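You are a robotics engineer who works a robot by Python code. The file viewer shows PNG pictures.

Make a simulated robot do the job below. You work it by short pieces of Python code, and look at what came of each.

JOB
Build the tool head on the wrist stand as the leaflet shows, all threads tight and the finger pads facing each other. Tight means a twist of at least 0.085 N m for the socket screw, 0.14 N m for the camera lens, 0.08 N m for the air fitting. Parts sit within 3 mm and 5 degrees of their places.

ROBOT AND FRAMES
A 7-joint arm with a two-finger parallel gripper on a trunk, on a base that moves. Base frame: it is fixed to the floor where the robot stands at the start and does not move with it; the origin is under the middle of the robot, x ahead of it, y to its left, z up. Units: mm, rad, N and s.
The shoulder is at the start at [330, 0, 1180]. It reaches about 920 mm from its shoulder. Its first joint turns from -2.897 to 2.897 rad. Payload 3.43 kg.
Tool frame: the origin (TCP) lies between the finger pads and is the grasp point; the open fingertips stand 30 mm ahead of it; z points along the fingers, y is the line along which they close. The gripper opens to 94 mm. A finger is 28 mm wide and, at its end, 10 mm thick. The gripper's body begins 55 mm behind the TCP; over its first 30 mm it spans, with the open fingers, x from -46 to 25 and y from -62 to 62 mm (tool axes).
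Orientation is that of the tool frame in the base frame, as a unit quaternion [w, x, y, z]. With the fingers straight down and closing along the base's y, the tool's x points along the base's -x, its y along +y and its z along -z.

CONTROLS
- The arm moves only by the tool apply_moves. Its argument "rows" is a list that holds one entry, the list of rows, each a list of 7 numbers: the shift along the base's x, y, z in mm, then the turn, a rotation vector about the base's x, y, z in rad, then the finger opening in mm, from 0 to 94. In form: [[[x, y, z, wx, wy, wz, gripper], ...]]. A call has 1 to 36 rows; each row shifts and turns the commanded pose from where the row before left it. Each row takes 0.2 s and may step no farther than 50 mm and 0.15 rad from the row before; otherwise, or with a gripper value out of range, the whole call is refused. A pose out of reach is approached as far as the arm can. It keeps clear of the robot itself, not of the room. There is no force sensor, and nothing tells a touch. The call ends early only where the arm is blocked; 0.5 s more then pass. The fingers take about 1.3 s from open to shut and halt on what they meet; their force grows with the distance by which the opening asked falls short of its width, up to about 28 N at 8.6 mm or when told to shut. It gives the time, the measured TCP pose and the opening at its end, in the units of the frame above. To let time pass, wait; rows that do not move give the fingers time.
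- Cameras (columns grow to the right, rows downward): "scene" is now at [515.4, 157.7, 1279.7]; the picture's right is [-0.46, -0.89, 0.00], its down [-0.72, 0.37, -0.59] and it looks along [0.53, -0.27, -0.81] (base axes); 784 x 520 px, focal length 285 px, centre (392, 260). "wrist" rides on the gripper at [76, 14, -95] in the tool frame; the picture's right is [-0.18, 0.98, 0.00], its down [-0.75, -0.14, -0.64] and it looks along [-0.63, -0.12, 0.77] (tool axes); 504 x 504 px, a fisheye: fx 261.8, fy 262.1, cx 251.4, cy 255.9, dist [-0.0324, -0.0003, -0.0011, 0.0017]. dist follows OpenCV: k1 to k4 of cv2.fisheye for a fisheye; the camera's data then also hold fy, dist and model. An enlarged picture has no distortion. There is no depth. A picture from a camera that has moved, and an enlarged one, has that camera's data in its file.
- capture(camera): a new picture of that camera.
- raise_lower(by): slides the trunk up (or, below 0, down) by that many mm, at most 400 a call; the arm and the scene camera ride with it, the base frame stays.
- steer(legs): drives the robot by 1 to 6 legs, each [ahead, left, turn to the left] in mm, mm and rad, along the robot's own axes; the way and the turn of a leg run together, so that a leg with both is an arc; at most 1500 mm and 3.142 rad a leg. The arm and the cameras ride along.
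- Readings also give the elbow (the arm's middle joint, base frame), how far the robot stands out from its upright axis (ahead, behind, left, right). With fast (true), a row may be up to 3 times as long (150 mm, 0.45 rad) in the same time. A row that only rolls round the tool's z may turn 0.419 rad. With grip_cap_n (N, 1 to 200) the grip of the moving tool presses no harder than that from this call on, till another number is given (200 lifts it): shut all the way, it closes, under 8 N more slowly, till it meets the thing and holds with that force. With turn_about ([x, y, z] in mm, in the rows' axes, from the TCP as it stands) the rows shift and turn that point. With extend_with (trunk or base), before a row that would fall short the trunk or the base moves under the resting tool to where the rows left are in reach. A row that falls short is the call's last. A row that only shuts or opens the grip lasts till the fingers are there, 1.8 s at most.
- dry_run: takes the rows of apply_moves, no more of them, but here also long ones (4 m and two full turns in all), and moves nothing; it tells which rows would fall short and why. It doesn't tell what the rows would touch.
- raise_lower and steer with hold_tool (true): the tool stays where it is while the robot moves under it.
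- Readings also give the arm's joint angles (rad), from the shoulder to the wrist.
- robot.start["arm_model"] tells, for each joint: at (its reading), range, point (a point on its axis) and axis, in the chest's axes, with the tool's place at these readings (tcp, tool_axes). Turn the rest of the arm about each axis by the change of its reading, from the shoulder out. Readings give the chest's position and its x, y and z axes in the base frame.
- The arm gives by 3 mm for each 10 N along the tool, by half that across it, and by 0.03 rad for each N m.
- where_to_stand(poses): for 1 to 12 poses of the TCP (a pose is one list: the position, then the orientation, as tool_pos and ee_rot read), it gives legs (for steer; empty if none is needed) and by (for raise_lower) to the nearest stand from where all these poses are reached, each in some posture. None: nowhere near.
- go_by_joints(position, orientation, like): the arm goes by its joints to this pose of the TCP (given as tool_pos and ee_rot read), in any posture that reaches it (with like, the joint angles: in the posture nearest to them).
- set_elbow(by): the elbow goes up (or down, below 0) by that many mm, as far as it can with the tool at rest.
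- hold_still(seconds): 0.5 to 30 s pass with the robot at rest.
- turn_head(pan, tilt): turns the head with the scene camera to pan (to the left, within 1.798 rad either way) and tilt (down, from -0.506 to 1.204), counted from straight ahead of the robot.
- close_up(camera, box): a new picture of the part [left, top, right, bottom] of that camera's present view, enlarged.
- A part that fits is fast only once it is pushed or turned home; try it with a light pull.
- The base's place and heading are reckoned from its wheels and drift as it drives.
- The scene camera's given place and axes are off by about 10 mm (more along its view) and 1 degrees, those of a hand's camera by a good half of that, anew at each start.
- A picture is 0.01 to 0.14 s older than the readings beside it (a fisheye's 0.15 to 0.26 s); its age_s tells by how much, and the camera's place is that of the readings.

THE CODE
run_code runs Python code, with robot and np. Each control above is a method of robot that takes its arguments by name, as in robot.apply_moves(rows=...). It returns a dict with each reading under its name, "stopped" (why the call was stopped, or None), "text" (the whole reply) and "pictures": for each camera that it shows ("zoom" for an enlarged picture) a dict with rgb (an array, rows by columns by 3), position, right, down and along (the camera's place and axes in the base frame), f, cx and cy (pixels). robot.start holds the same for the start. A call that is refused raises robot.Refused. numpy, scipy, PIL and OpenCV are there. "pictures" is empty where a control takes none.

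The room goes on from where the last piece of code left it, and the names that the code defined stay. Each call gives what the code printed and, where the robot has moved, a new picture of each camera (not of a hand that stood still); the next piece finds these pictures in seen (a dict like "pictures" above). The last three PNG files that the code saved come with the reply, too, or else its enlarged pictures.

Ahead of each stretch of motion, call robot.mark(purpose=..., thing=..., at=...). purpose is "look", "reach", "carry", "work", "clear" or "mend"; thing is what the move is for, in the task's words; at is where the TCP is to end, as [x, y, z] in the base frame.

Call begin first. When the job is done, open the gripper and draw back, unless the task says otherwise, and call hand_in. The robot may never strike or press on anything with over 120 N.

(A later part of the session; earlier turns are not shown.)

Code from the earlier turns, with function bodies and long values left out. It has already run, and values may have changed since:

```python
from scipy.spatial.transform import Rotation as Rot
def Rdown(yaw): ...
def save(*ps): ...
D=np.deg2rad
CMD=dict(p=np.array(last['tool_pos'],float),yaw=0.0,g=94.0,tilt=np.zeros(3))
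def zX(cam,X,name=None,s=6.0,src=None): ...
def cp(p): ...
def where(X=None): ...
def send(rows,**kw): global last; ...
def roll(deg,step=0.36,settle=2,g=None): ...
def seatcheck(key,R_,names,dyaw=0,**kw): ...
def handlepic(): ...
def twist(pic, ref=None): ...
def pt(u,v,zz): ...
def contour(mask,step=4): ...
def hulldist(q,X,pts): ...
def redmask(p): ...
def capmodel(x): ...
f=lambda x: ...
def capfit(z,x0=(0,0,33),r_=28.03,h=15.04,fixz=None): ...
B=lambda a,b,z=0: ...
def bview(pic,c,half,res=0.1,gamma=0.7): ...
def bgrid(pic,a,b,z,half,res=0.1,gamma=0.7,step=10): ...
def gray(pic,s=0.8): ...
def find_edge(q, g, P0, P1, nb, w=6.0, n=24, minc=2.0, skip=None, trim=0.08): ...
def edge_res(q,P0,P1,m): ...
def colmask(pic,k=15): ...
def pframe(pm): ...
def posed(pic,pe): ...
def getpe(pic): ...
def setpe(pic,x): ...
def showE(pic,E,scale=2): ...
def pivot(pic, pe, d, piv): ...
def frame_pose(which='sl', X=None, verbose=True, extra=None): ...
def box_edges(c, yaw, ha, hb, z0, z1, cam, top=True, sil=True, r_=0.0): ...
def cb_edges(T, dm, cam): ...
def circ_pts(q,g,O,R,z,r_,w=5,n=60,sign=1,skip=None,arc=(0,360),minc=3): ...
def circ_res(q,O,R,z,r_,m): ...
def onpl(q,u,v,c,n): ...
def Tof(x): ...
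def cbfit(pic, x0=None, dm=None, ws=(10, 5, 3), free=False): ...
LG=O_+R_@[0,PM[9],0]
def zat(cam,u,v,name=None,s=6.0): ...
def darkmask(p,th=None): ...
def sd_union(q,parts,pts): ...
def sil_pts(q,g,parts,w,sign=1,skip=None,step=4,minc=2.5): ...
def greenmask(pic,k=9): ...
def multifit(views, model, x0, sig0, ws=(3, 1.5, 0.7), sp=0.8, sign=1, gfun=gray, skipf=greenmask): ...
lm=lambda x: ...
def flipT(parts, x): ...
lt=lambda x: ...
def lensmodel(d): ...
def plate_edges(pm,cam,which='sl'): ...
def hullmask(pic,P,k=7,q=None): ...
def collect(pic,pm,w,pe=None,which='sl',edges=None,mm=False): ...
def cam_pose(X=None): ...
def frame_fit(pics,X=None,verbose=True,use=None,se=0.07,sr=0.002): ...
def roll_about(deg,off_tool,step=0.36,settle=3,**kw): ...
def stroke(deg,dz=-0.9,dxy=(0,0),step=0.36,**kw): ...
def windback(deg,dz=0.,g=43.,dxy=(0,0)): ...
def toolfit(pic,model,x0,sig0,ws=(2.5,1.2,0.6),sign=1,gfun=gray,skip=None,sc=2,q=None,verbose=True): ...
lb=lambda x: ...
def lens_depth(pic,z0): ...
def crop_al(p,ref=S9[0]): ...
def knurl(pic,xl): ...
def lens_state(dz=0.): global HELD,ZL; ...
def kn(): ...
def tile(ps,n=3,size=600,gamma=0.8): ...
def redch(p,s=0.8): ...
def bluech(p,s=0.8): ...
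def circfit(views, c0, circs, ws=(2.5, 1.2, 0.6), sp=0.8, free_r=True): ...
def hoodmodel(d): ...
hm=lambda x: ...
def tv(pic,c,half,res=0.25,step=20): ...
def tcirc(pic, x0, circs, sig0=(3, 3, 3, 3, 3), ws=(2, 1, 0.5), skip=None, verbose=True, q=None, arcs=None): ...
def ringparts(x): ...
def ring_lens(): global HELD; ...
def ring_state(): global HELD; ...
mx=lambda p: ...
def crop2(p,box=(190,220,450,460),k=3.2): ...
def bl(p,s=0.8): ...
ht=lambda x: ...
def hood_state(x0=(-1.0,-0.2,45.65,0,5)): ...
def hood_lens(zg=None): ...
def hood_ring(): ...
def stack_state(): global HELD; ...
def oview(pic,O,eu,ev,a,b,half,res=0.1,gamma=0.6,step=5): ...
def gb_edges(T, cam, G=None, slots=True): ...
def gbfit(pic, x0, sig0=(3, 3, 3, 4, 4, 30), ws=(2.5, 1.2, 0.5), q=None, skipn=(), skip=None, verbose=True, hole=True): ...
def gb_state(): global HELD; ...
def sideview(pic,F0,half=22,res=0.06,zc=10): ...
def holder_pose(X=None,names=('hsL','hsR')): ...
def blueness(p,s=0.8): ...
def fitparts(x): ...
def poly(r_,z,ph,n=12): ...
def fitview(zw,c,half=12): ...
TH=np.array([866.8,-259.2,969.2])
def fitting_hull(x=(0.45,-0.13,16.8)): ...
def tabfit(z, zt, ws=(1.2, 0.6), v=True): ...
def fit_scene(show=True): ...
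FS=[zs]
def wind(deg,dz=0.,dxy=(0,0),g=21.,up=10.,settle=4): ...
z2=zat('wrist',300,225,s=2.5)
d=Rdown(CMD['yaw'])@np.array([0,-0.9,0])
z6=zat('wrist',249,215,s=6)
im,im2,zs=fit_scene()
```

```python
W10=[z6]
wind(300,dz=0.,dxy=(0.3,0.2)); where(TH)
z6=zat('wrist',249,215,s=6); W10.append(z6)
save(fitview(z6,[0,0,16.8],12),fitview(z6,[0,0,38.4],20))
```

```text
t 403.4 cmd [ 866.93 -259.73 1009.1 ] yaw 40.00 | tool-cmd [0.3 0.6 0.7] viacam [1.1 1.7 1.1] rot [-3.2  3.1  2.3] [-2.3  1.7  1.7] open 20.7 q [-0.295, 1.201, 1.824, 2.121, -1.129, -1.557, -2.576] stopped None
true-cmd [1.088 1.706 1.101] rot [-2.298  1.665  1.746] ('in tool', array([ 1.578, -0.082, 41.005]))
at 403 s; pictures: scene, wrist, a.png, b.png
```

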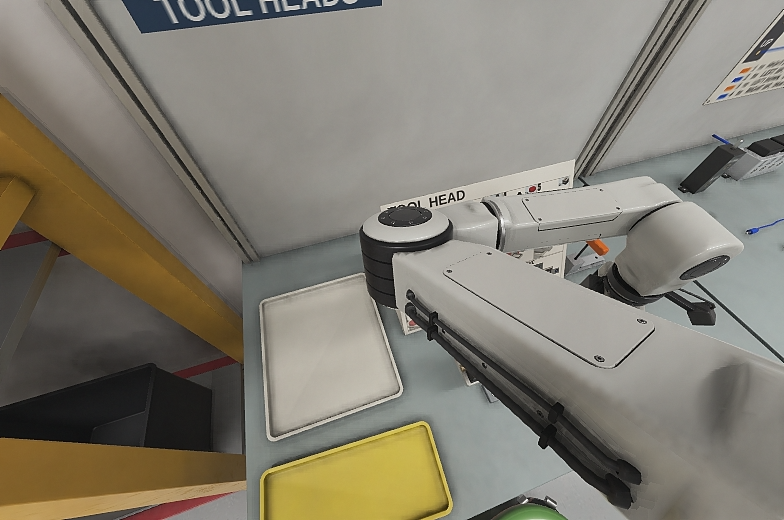

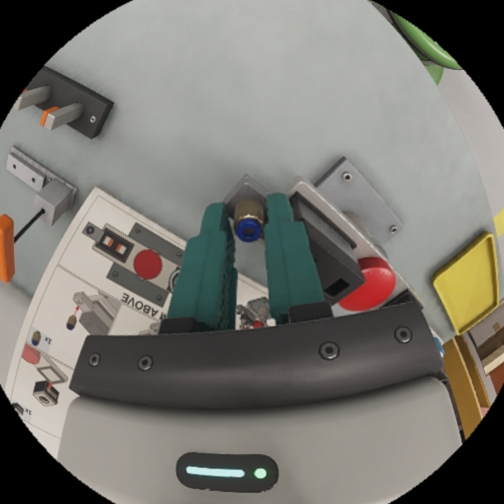

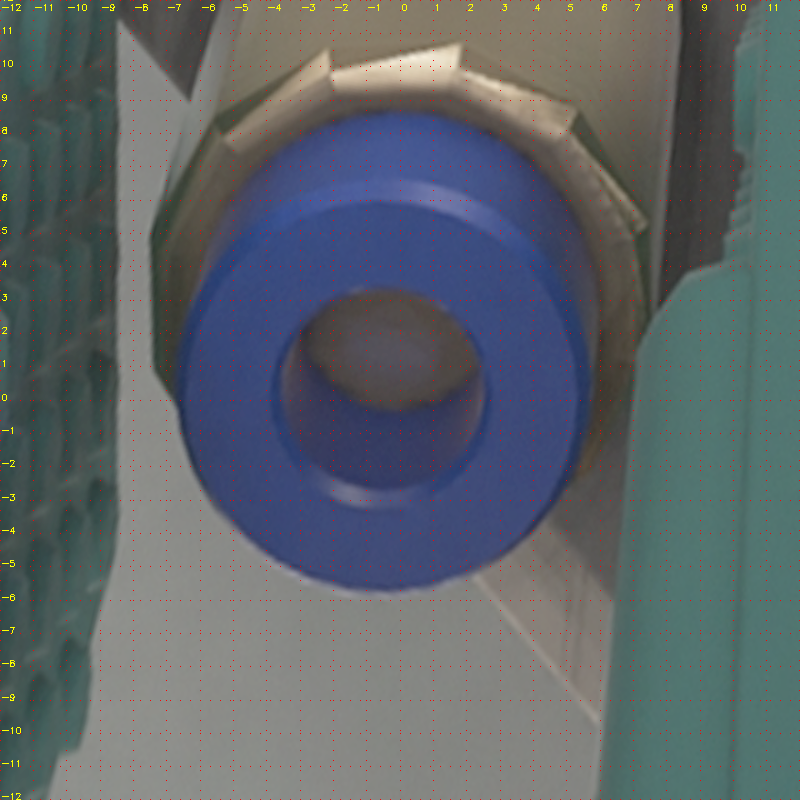

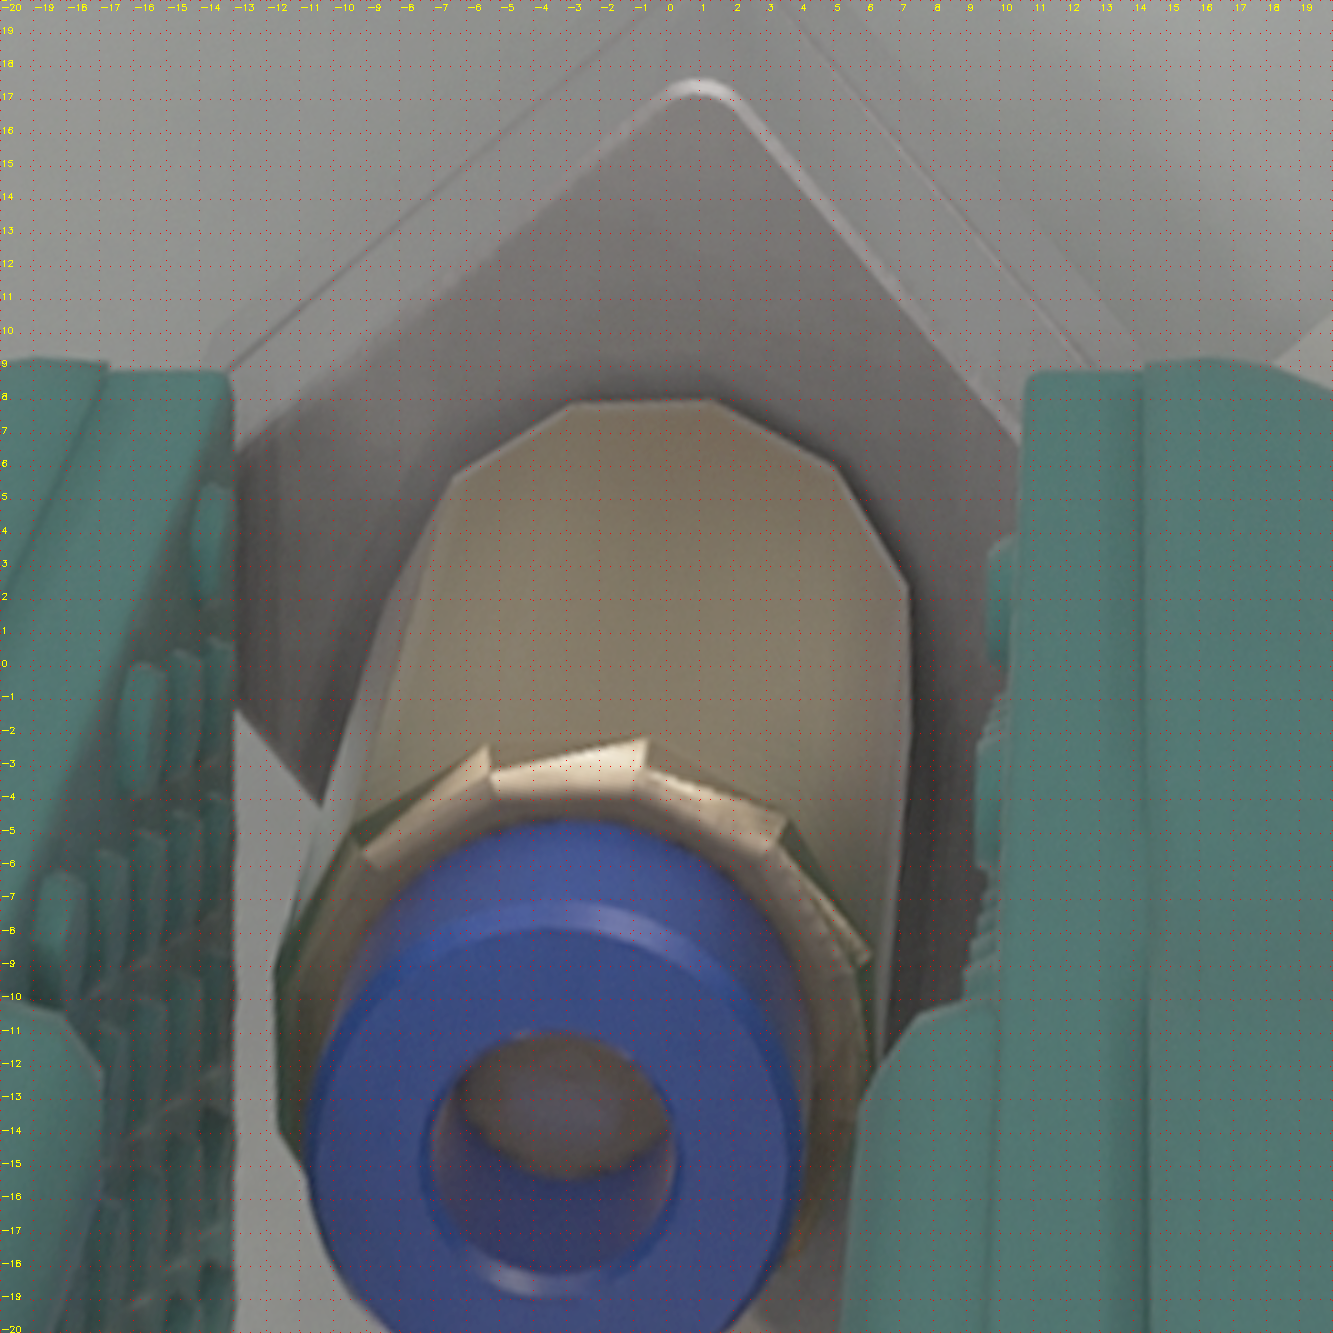

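```python
stroke(-300,dz=-0.8,step=0.33,grip_cap_n=18); where(TH)
z6=zat('wrist',249,215,s=6); W10.append(z6)
im,im2,zs=fit_scene(); FS.append(zs)
save(fitview(z6,[0,0,38.4],20),im2)
```

```text
t 408.6 cmd [ 866.93 -259.73 1008.3 ] yaw -260.00 | tool-cmd [-0.2  0.4  1.4] viacam [0.4 0.5 0.1] rot [ 2.6  3.1 -0.4] [3.4 1.6 0.4] open 14.4 q [0.054, 1.787, 2.269, 2.1, -1.401, -0.864, 2.4] stopped None
true-cmd [0.37  0.466 0.061] rot [3.387 1.555 0.446] ('in tool', array([-0.013,  0.449, 39.162]))
body [  876.388  -205.116   947.113     0.155     0.212 -1726.614] [('ver0', 30, -0.21), ('top1', 30, -0.12), ('mid2', 30, -0.07), ('bot2', 26, 0.26), ('ver2', 30, 0.18), ('mid3', 30, -0.12), ('bot3', 30, 0.04)]
fit [ 867.803 -260.419  991.951] med 0.29 19
hole [ 867.698 -260.443  969.1  ] blue top above tab [ 0.106  0.024 22.851]
at 409 s; pictures: scene, wrist, a.png, b.png
```

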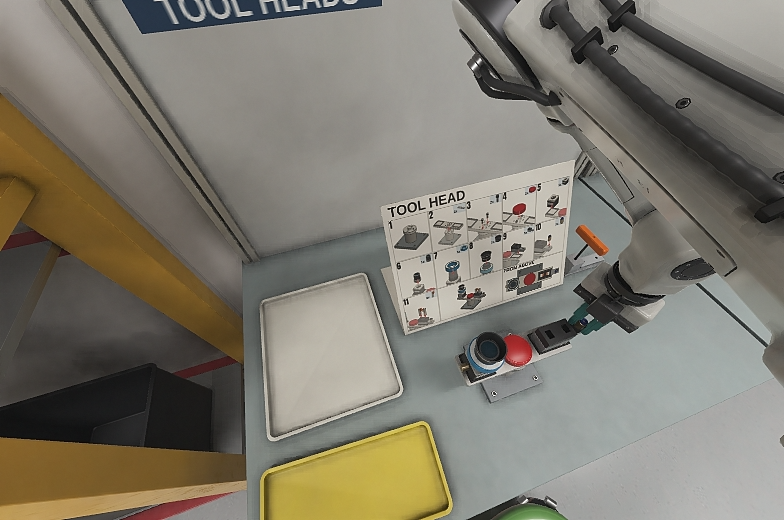

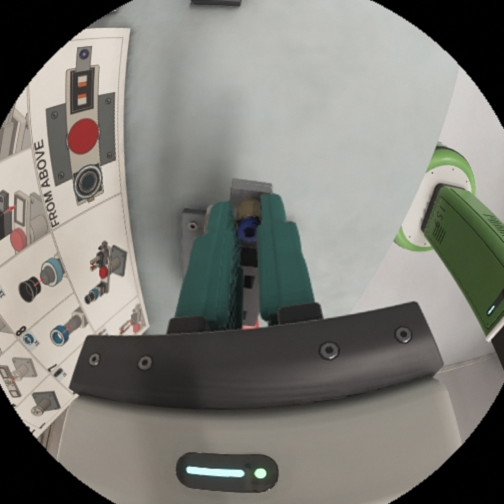

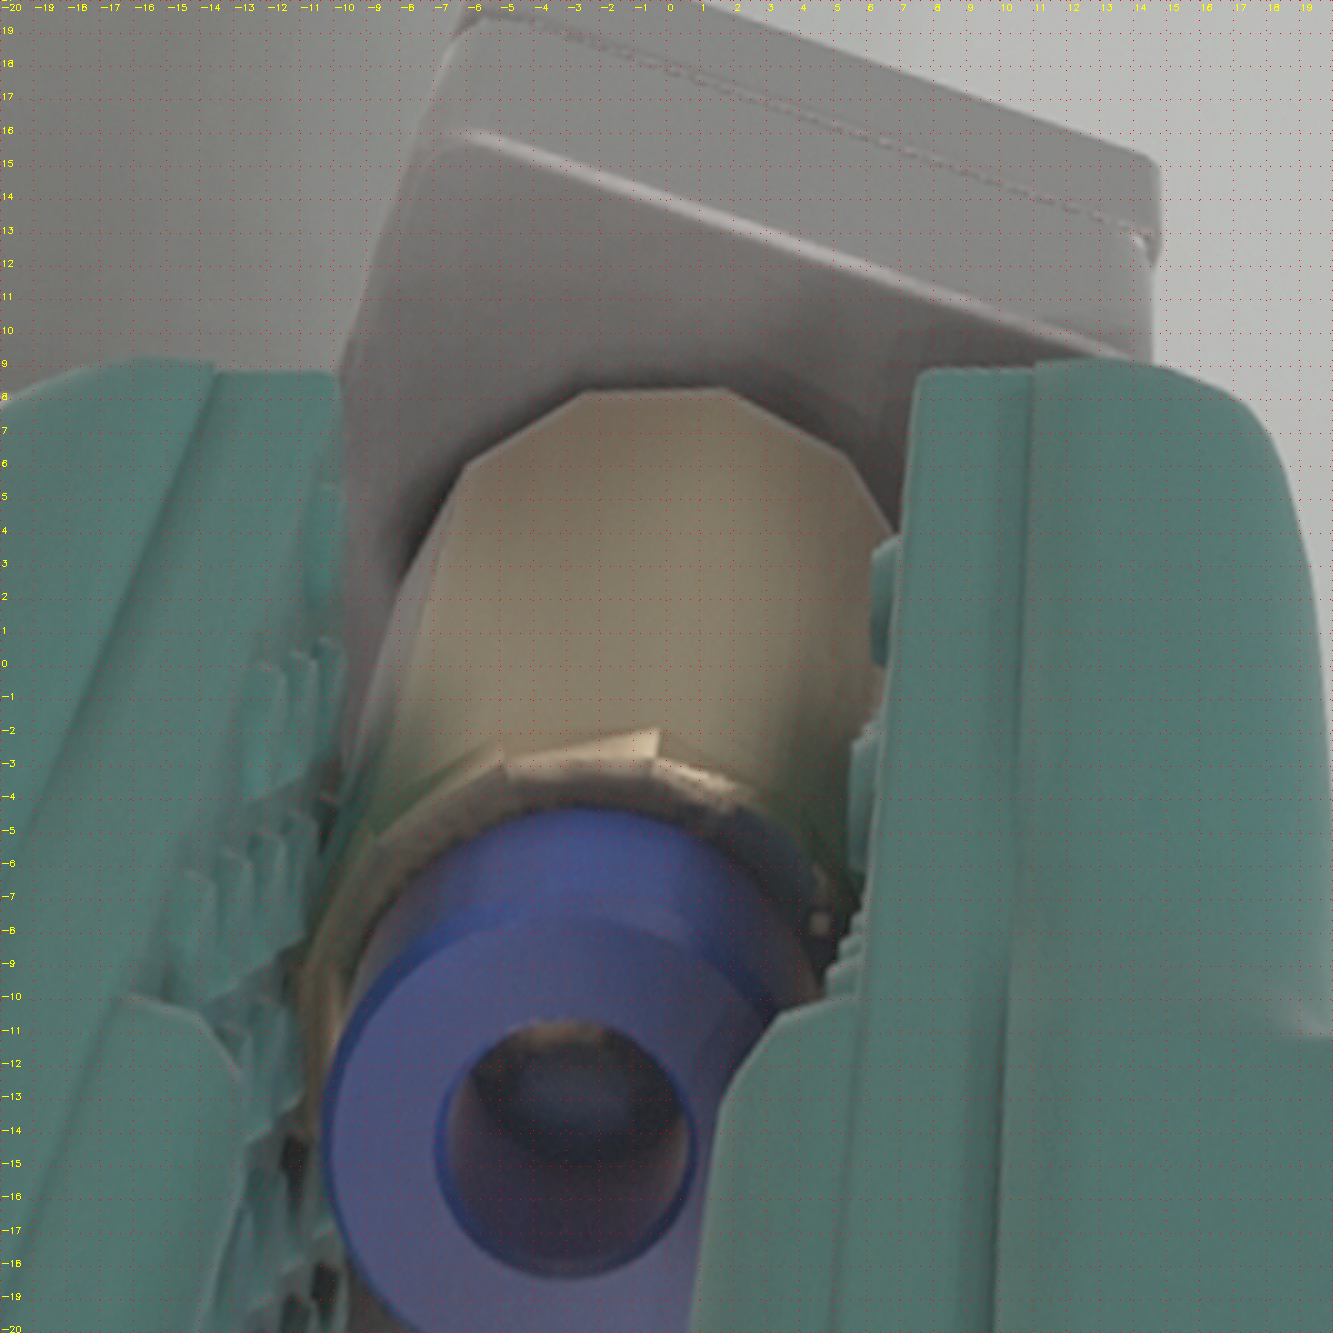

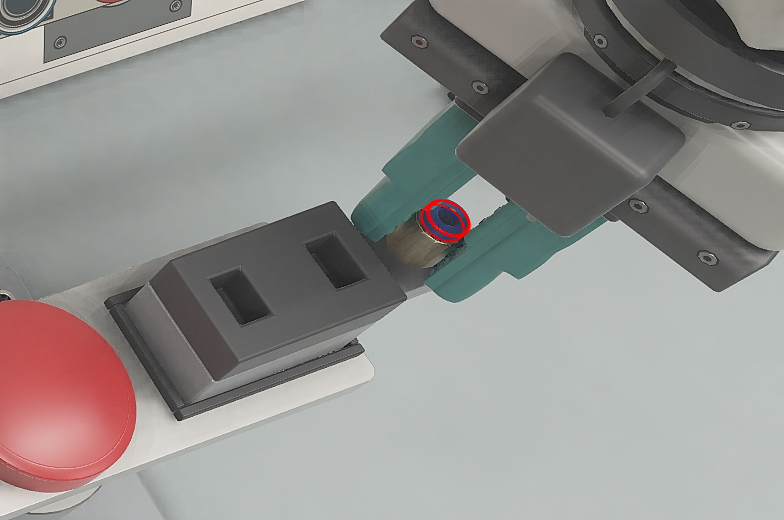

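```python
wind(300,dz=0.,dxy=(0,0)); where(TH)
z6=zat('wrist',249,215,s=6); W10.append(z6)
save(fitview(z6,[0,0,38.4],20))
```

```text
t 413.4 cmd [ 866.93 -259.73 1008.3 ] yaw 40.00 | tool-cmd [-0.6 -0.4 -0.6] viacam [0.7 0.8 1.1] rot [-2.6  1.2  2.3] [0.7 1.8 0.4] open 20.5 q [-0.255, 1.288, 1.869, 2.115, -1.175, -1.47, -2.625] stopped None
true-cmd [0.72  0.803 1.102] rot [0.688 1.843 0.445] ('in tool', array([ 0.789,  0.275, 40.204]))
at 413 s; pictures: scene, wrist, a.png
```

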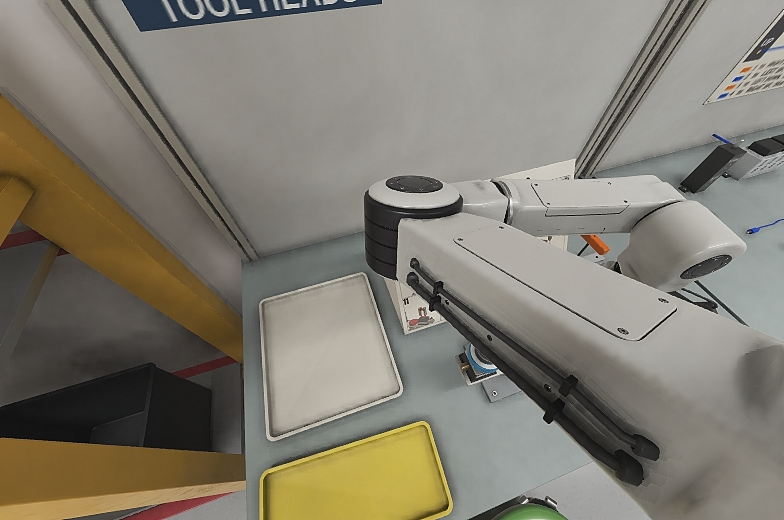

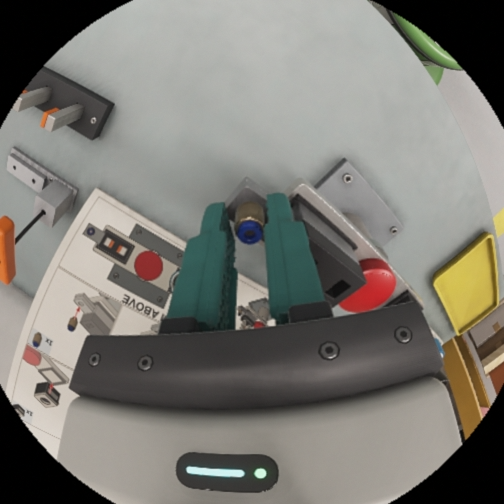

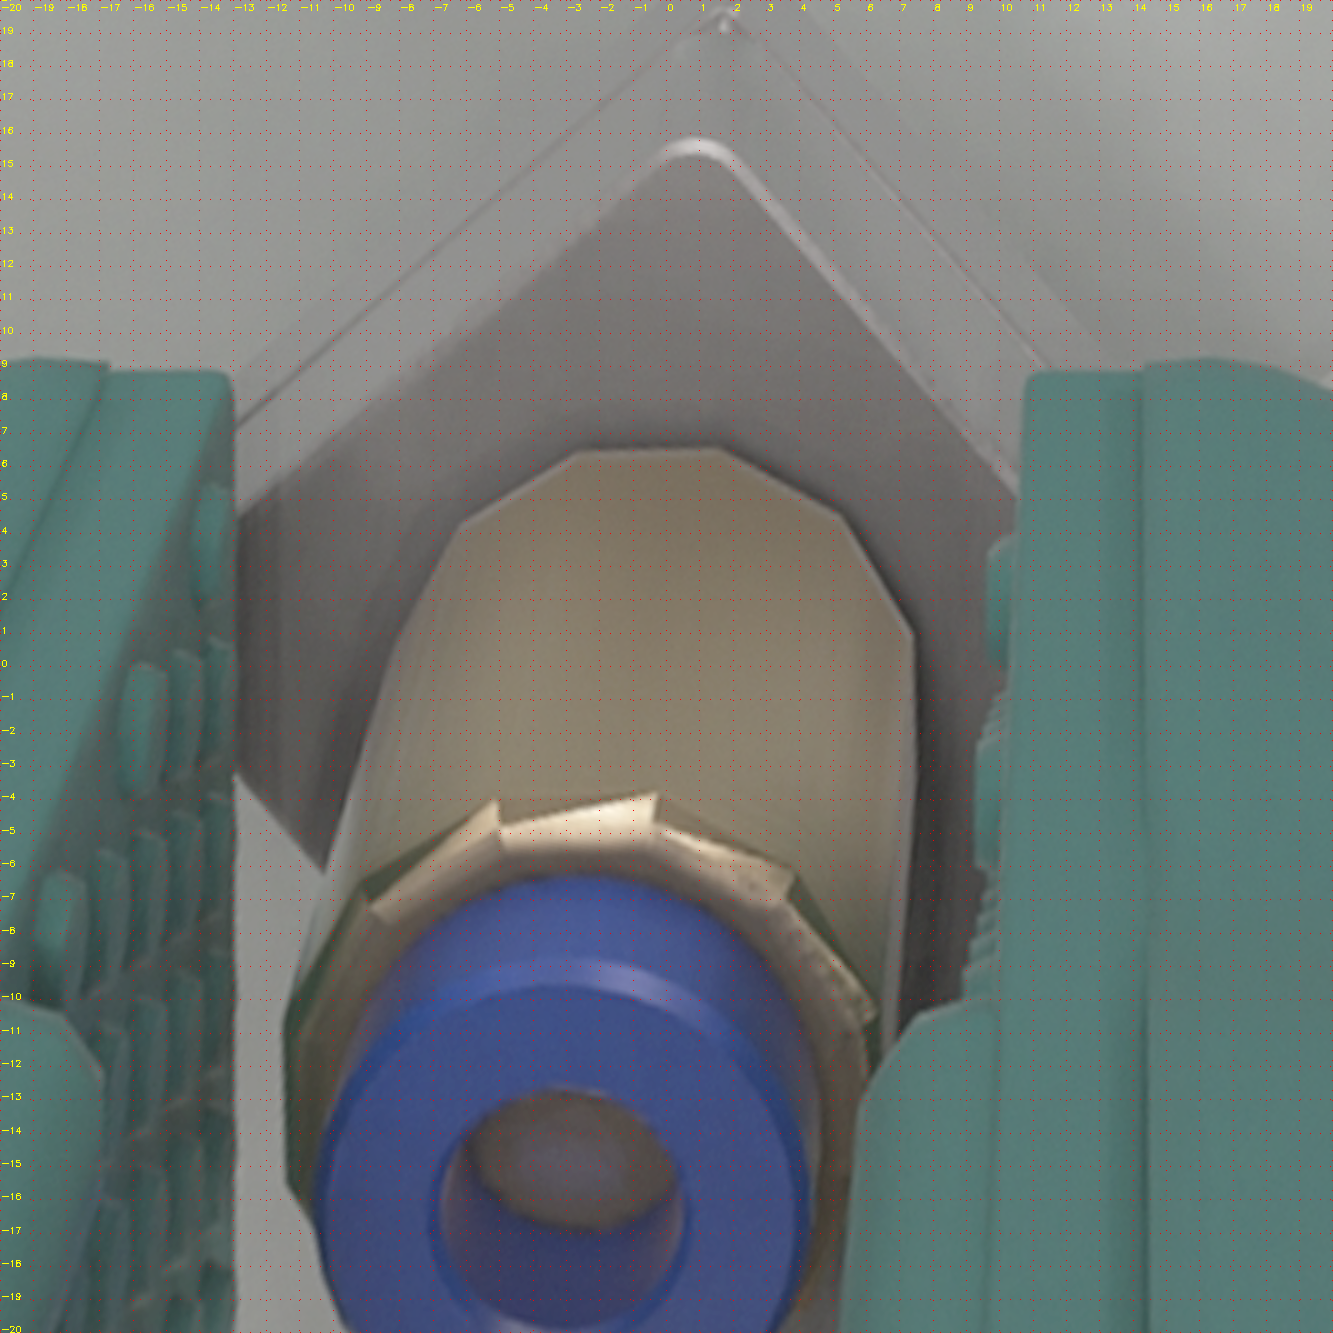

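```python
stroke(-300,dz=-0.8,step=0.33,grip_cap_n=18); where(TH)
z6=zat('wrist',249,215,s=6); W10.append(z6)
im,im2,zs=fit_scene(); FS.append(zs)
save(fitview(z6,[0,0,38.4],20),im2)
```

```text
t 419.6 cmd [ 866.93 -259.73 1007.5 ] yaw -260.00 | tool-cmd [-1.3  0.9 -0.6] viacam [1.9 1.1 0.4] rot [ 3.1 -2.6 -0.4] [ 3.2 -0.7 -2.2] open 14.6 q [0.058, 1.78, 2.267, 2.098, -1.389, -0.871, 2.391] stopped None
true-cmd [1.883 1.145 0.448] rot [ 3.191 -0.656 -2.174] ('in tool', array([ 0.374,  2.139, 38.744]))
body [  876.399  -204.526   947.116     0.217     0.094 -1735.49 ] [('top0', 5, -0.44), ('ver0', 30, -0.02), ('top1', 30, -0.11), ('mid2', 30, -0.07), ('bot2', 11, 0.69), ('ver2', 30, 0.01), ('mid3', 30, -0.18), ('bot3', 28, 0.01)]
fit [ 866.852 -259.779  991.087] med 0.45 19
hole [ 867.216 -259.773  969.105] blue top above tab [-0.364 -0.006 21.983]
at 420 s; pictures: scene, wrist, a.png, b.png
```

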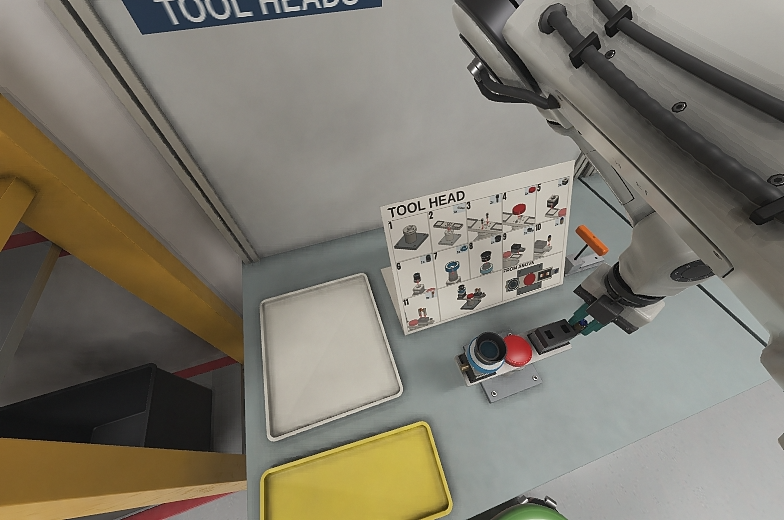

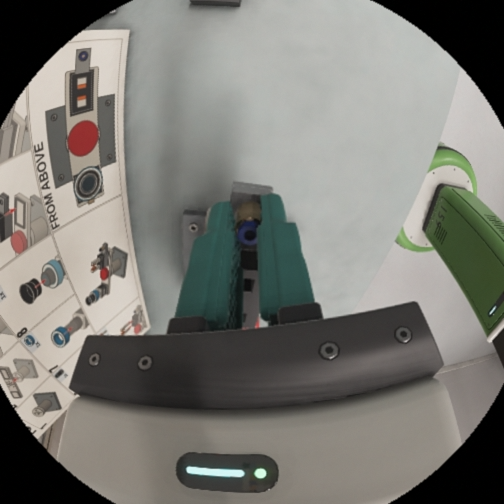

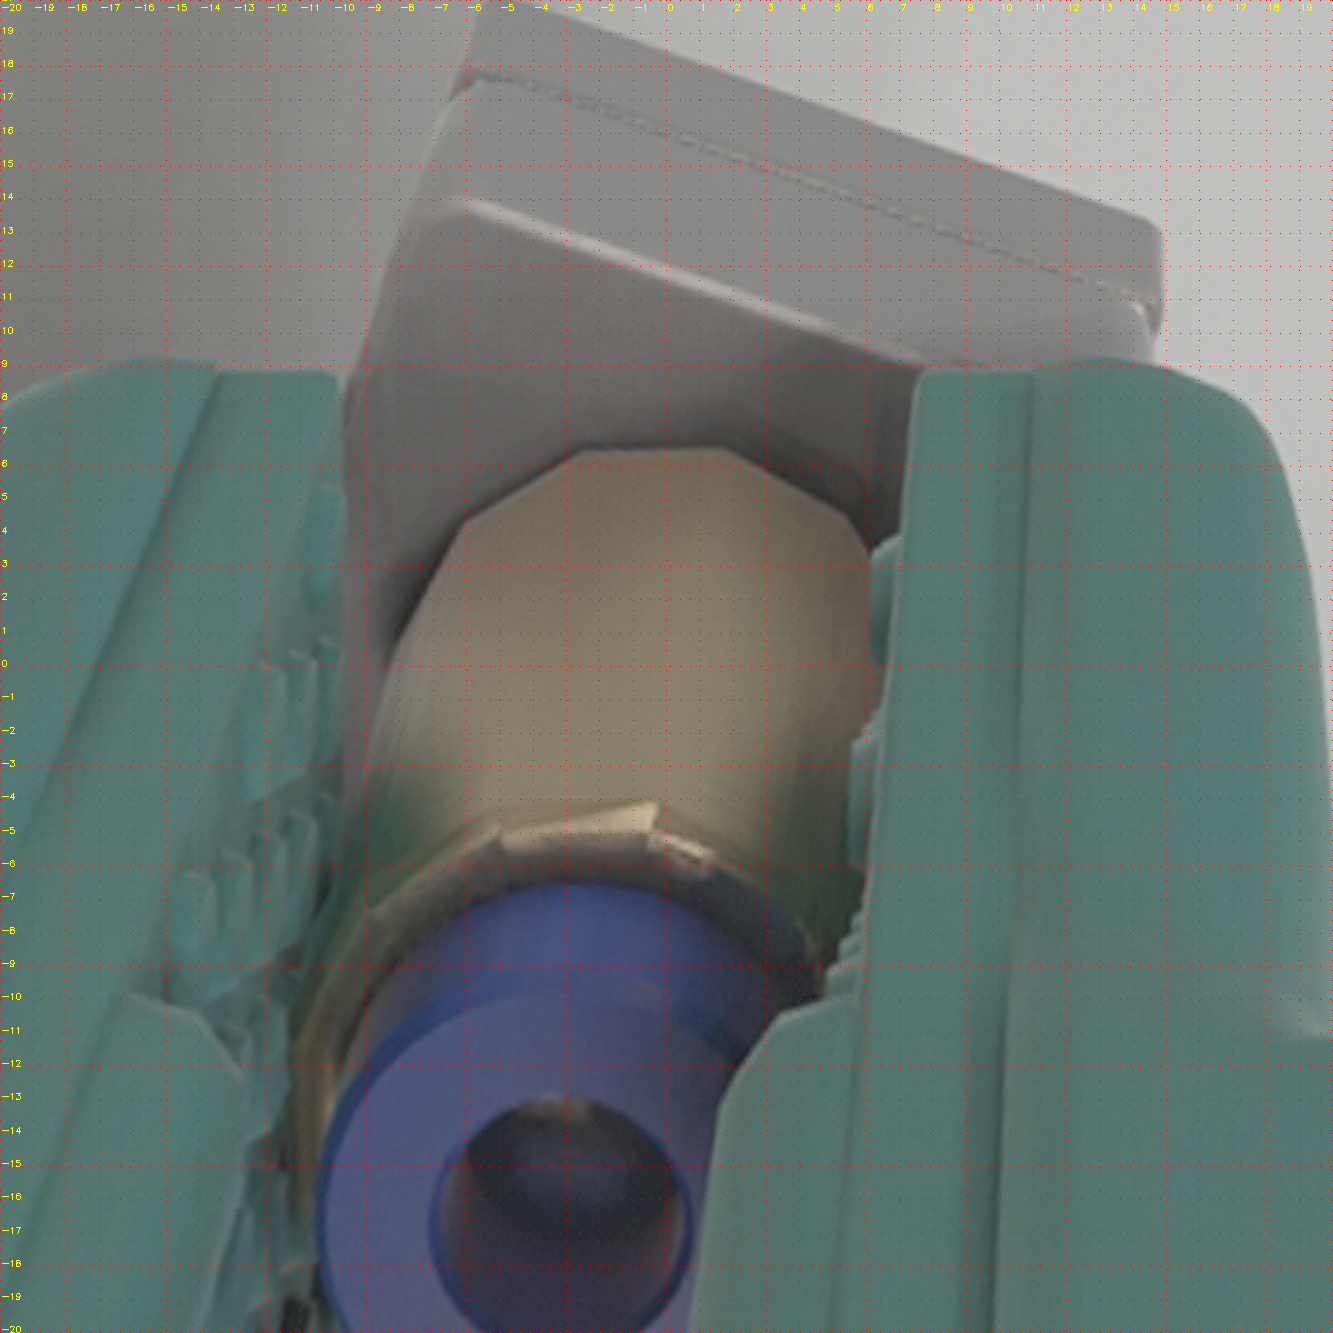

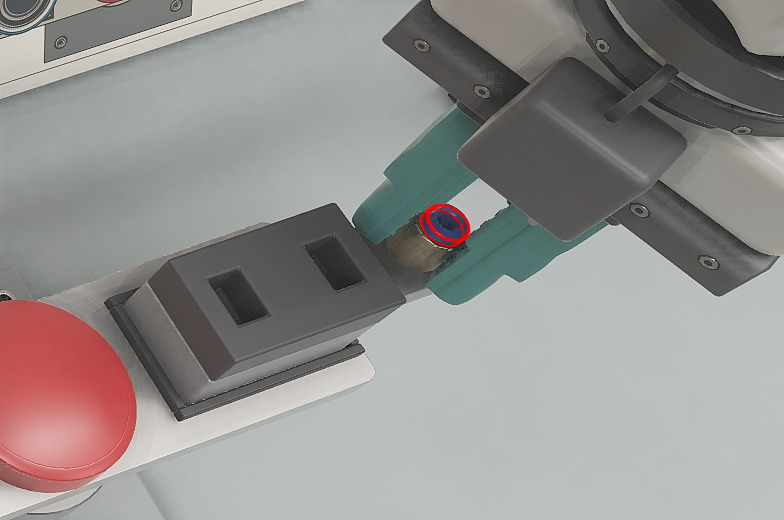

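```python
wind(300,dz=0.,dxy=(0,0)); where(TH)
z6=zat('wrist',249,215,s=6); W10.append(z6)
save(fitview(z6,[0,0,38.4],20))
```

```text
t 424.7 cmd [ 866.93 -259.73 1007.5 ] yaw 40.00 | tool-cmd [1.7 0.4 0.6] viacam [ 1.2 -0.3  0.3] rot [ 1.2  2.6 -0.2] [ 1.7  0.5 -0.6] open 20.9 q [-0.26, 1.271, 1.864, 2.11, -1.162, -1.487, -2.611] stopped None
true-cmd [ 1.189 -0.272  0.332] rot [ 1.686  0.485 -0.593] ('in tool', array([ 0.524,  1.406, 38.633]))
at 425 s; pictures: scene, wrist, a.png
```

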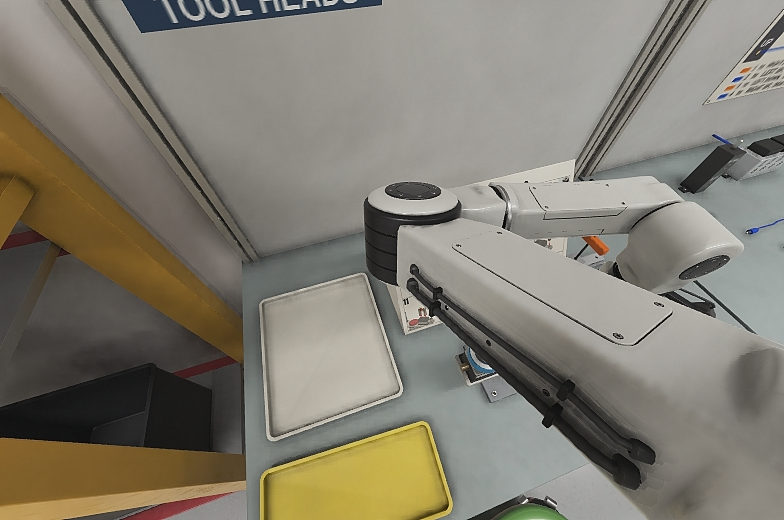

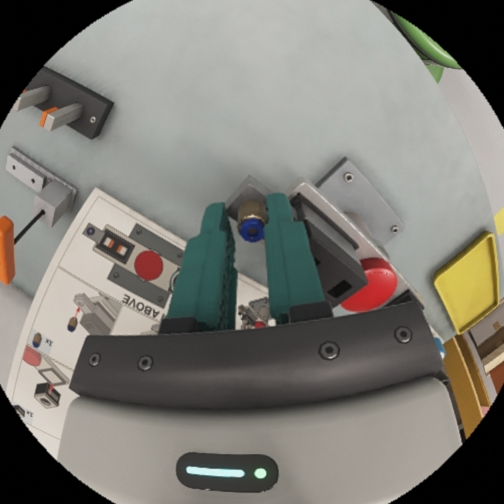

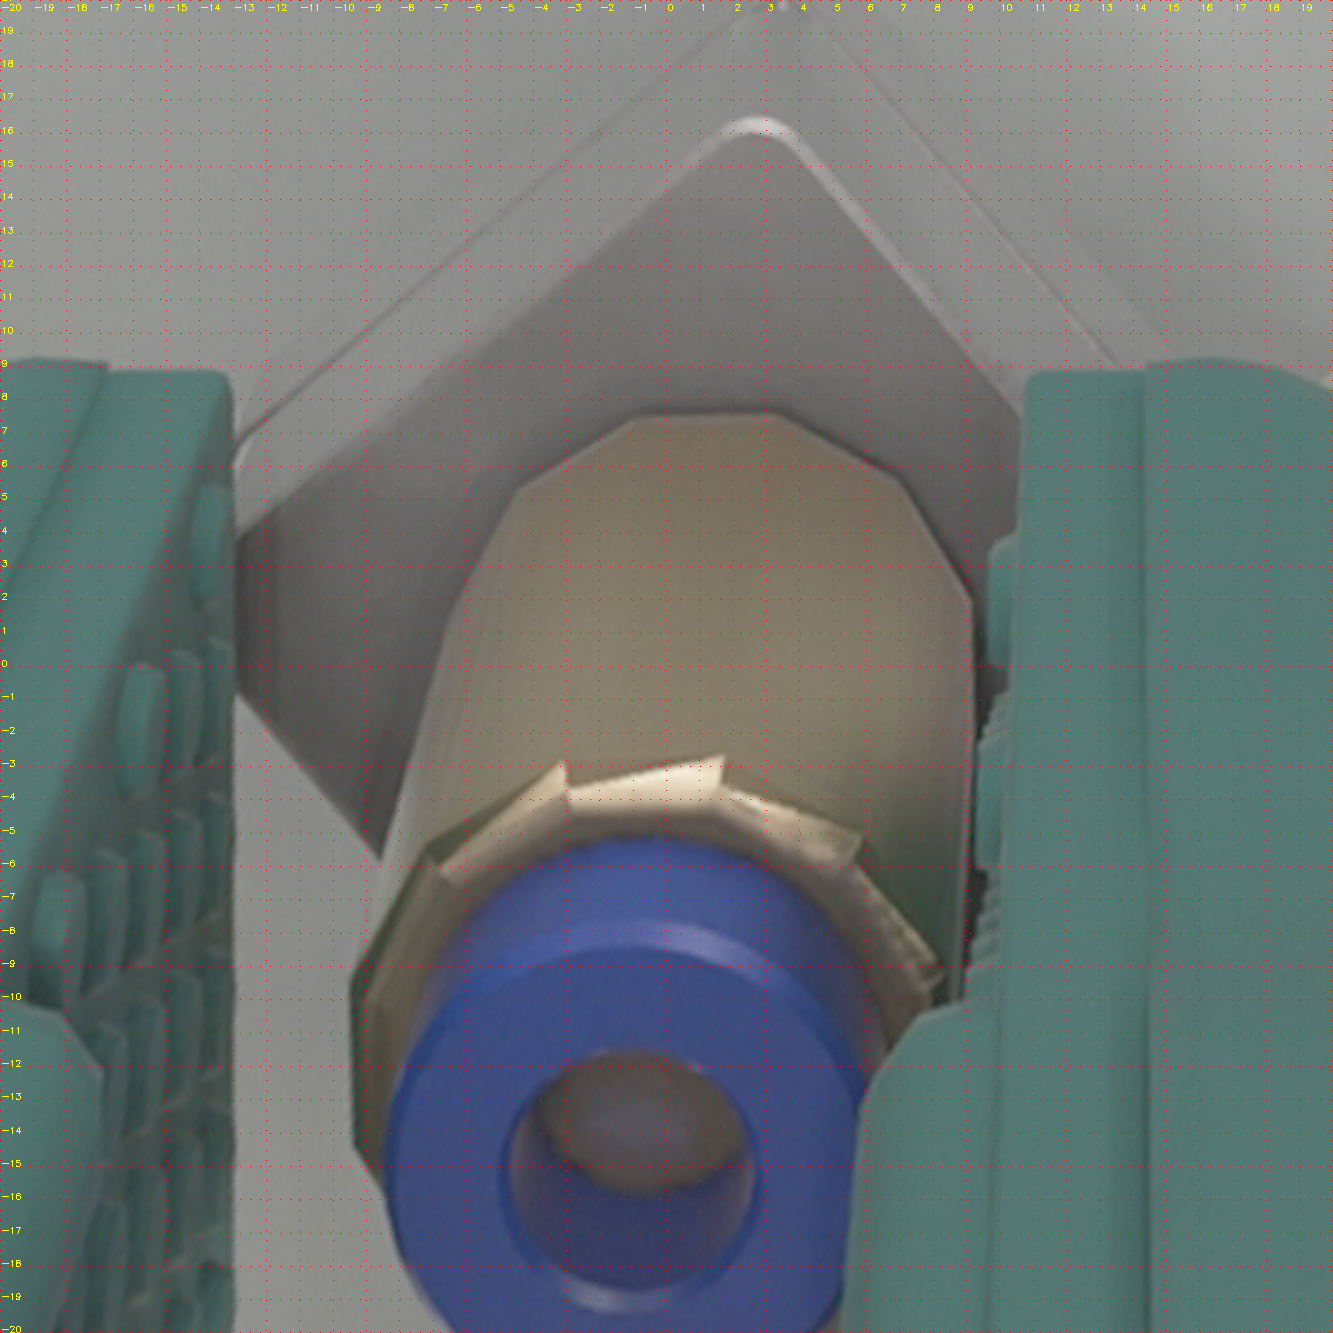

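```python
d=Rdown(CMD['yaw'])@np.array([0,0.9,0])
stroke(-150,dz=-0.5,dxy=d[:2],step=0.33,grip_cap_n=18); where(TH)
z6=zat('wrist',249,215,s=6); W10.append(z6)
save(fitview(z6,[0,0,38.4],20))
```

```text
t 428.4 cmd [ 866.36 -259.04 1007.  ] yaw -110.00 | tool-cmd [-2.2 -0.1  2.4] viacam [-0.8  0.8  2.9] rot [-10.    0.3  -6.3] [-10.2   1.2  -6.6] open 14.5 q [-0.087, 1.595, 2.105, 2.105, -1.297, -1.096, -0.154] stopped None
true-cmd [-0.846  0.777  2.931] rot [-10.219   1.195  -6.573] ('in tool', array([-0.018,  1.436, 40.737]))
at 428 s; pictures: scene, wrist, a.png
```

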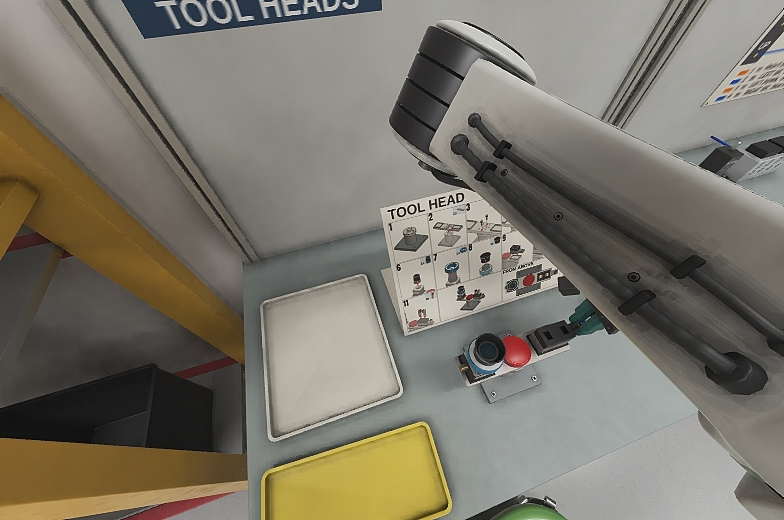

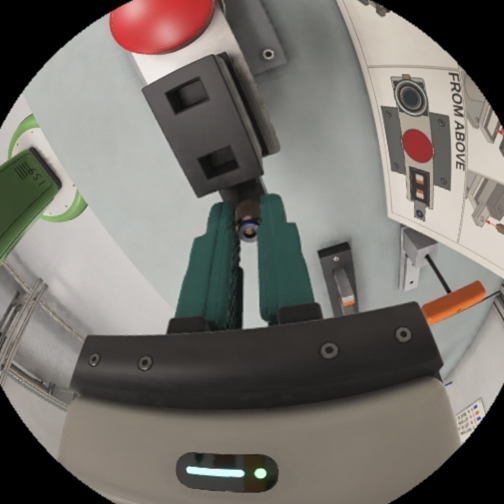

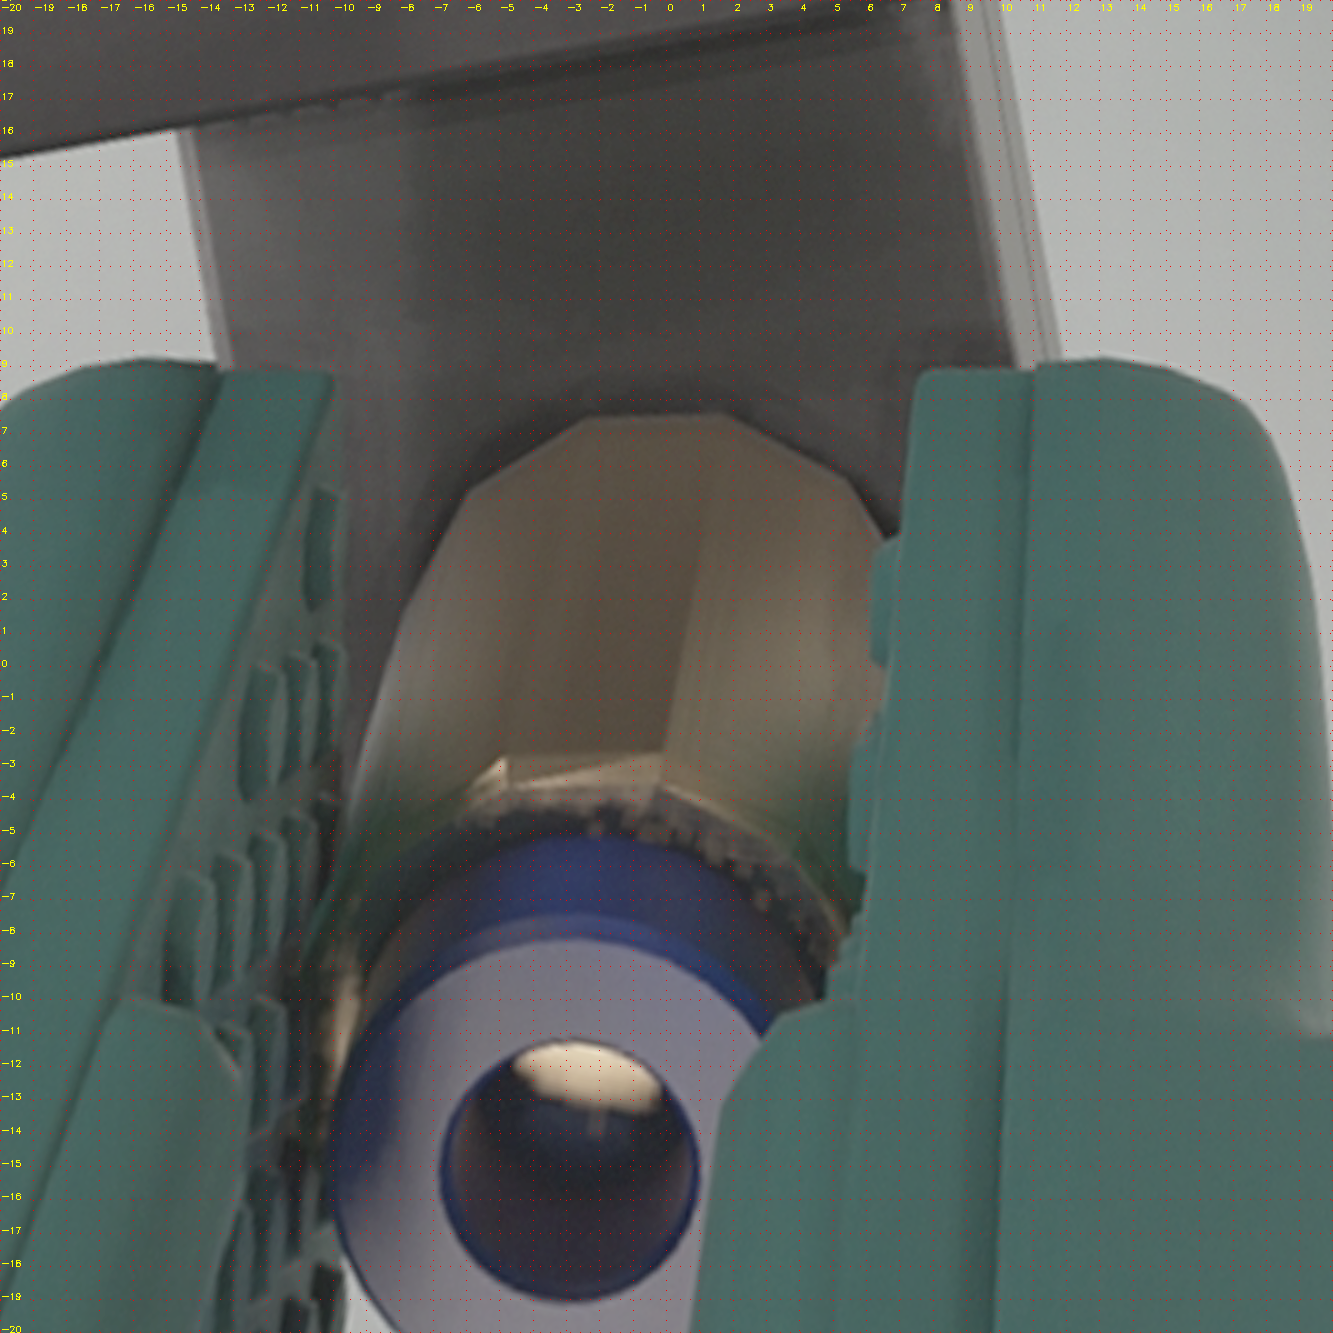

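```python
send(roll(-150,0.33,3,0.),grip_cap_n=18); where(TH)
z6=zat('wrist',249,215,s=6); W10.append(z6)
im,im2,zs=fit_scene(); FS.append(zs)
save(fitview(z6,[0,0,38.4],20),im2)
```

```text
t 430.9 cmd [ 866.36 -259.04 1007.  ] yaw -260.00 | tool-cmd [-0.9 -1.3  1.6] viacam [-1.  -0.6  1.3] rot [1.3 1.5 5.3] [-1.5  0.1  3.8] open 14.5 q [0.058, 1.777, 2.269, 2.1, -1.386, -0.867, 2.384] stopped None
true-cmd [-0.978 -0.584  1.285] rot [-1.486  0.131  3.842] ('in tool', array([-0.225, -1.491, 39.084]))
body [  876.367  -204.782   947.151     0.384    -0.284 -1743.831] [('top0', 7, -0.47), ('ver0', 30, 0.08), ('top1', 30, -0.18), ('mid2', 30, -0.02), ('ver2', 30, -0.06), ('mid3', 30, -0.13), ('bot3', 30, -0.07)]
fit [ 866.478 -259.939  990.465] med 0.66 21
hole [ 866.716 -259.947  969.146] blue top above tab [-0.238  0.007 21.319]
at 431 s; pictures: scene, wrist, a.png, b.png
```

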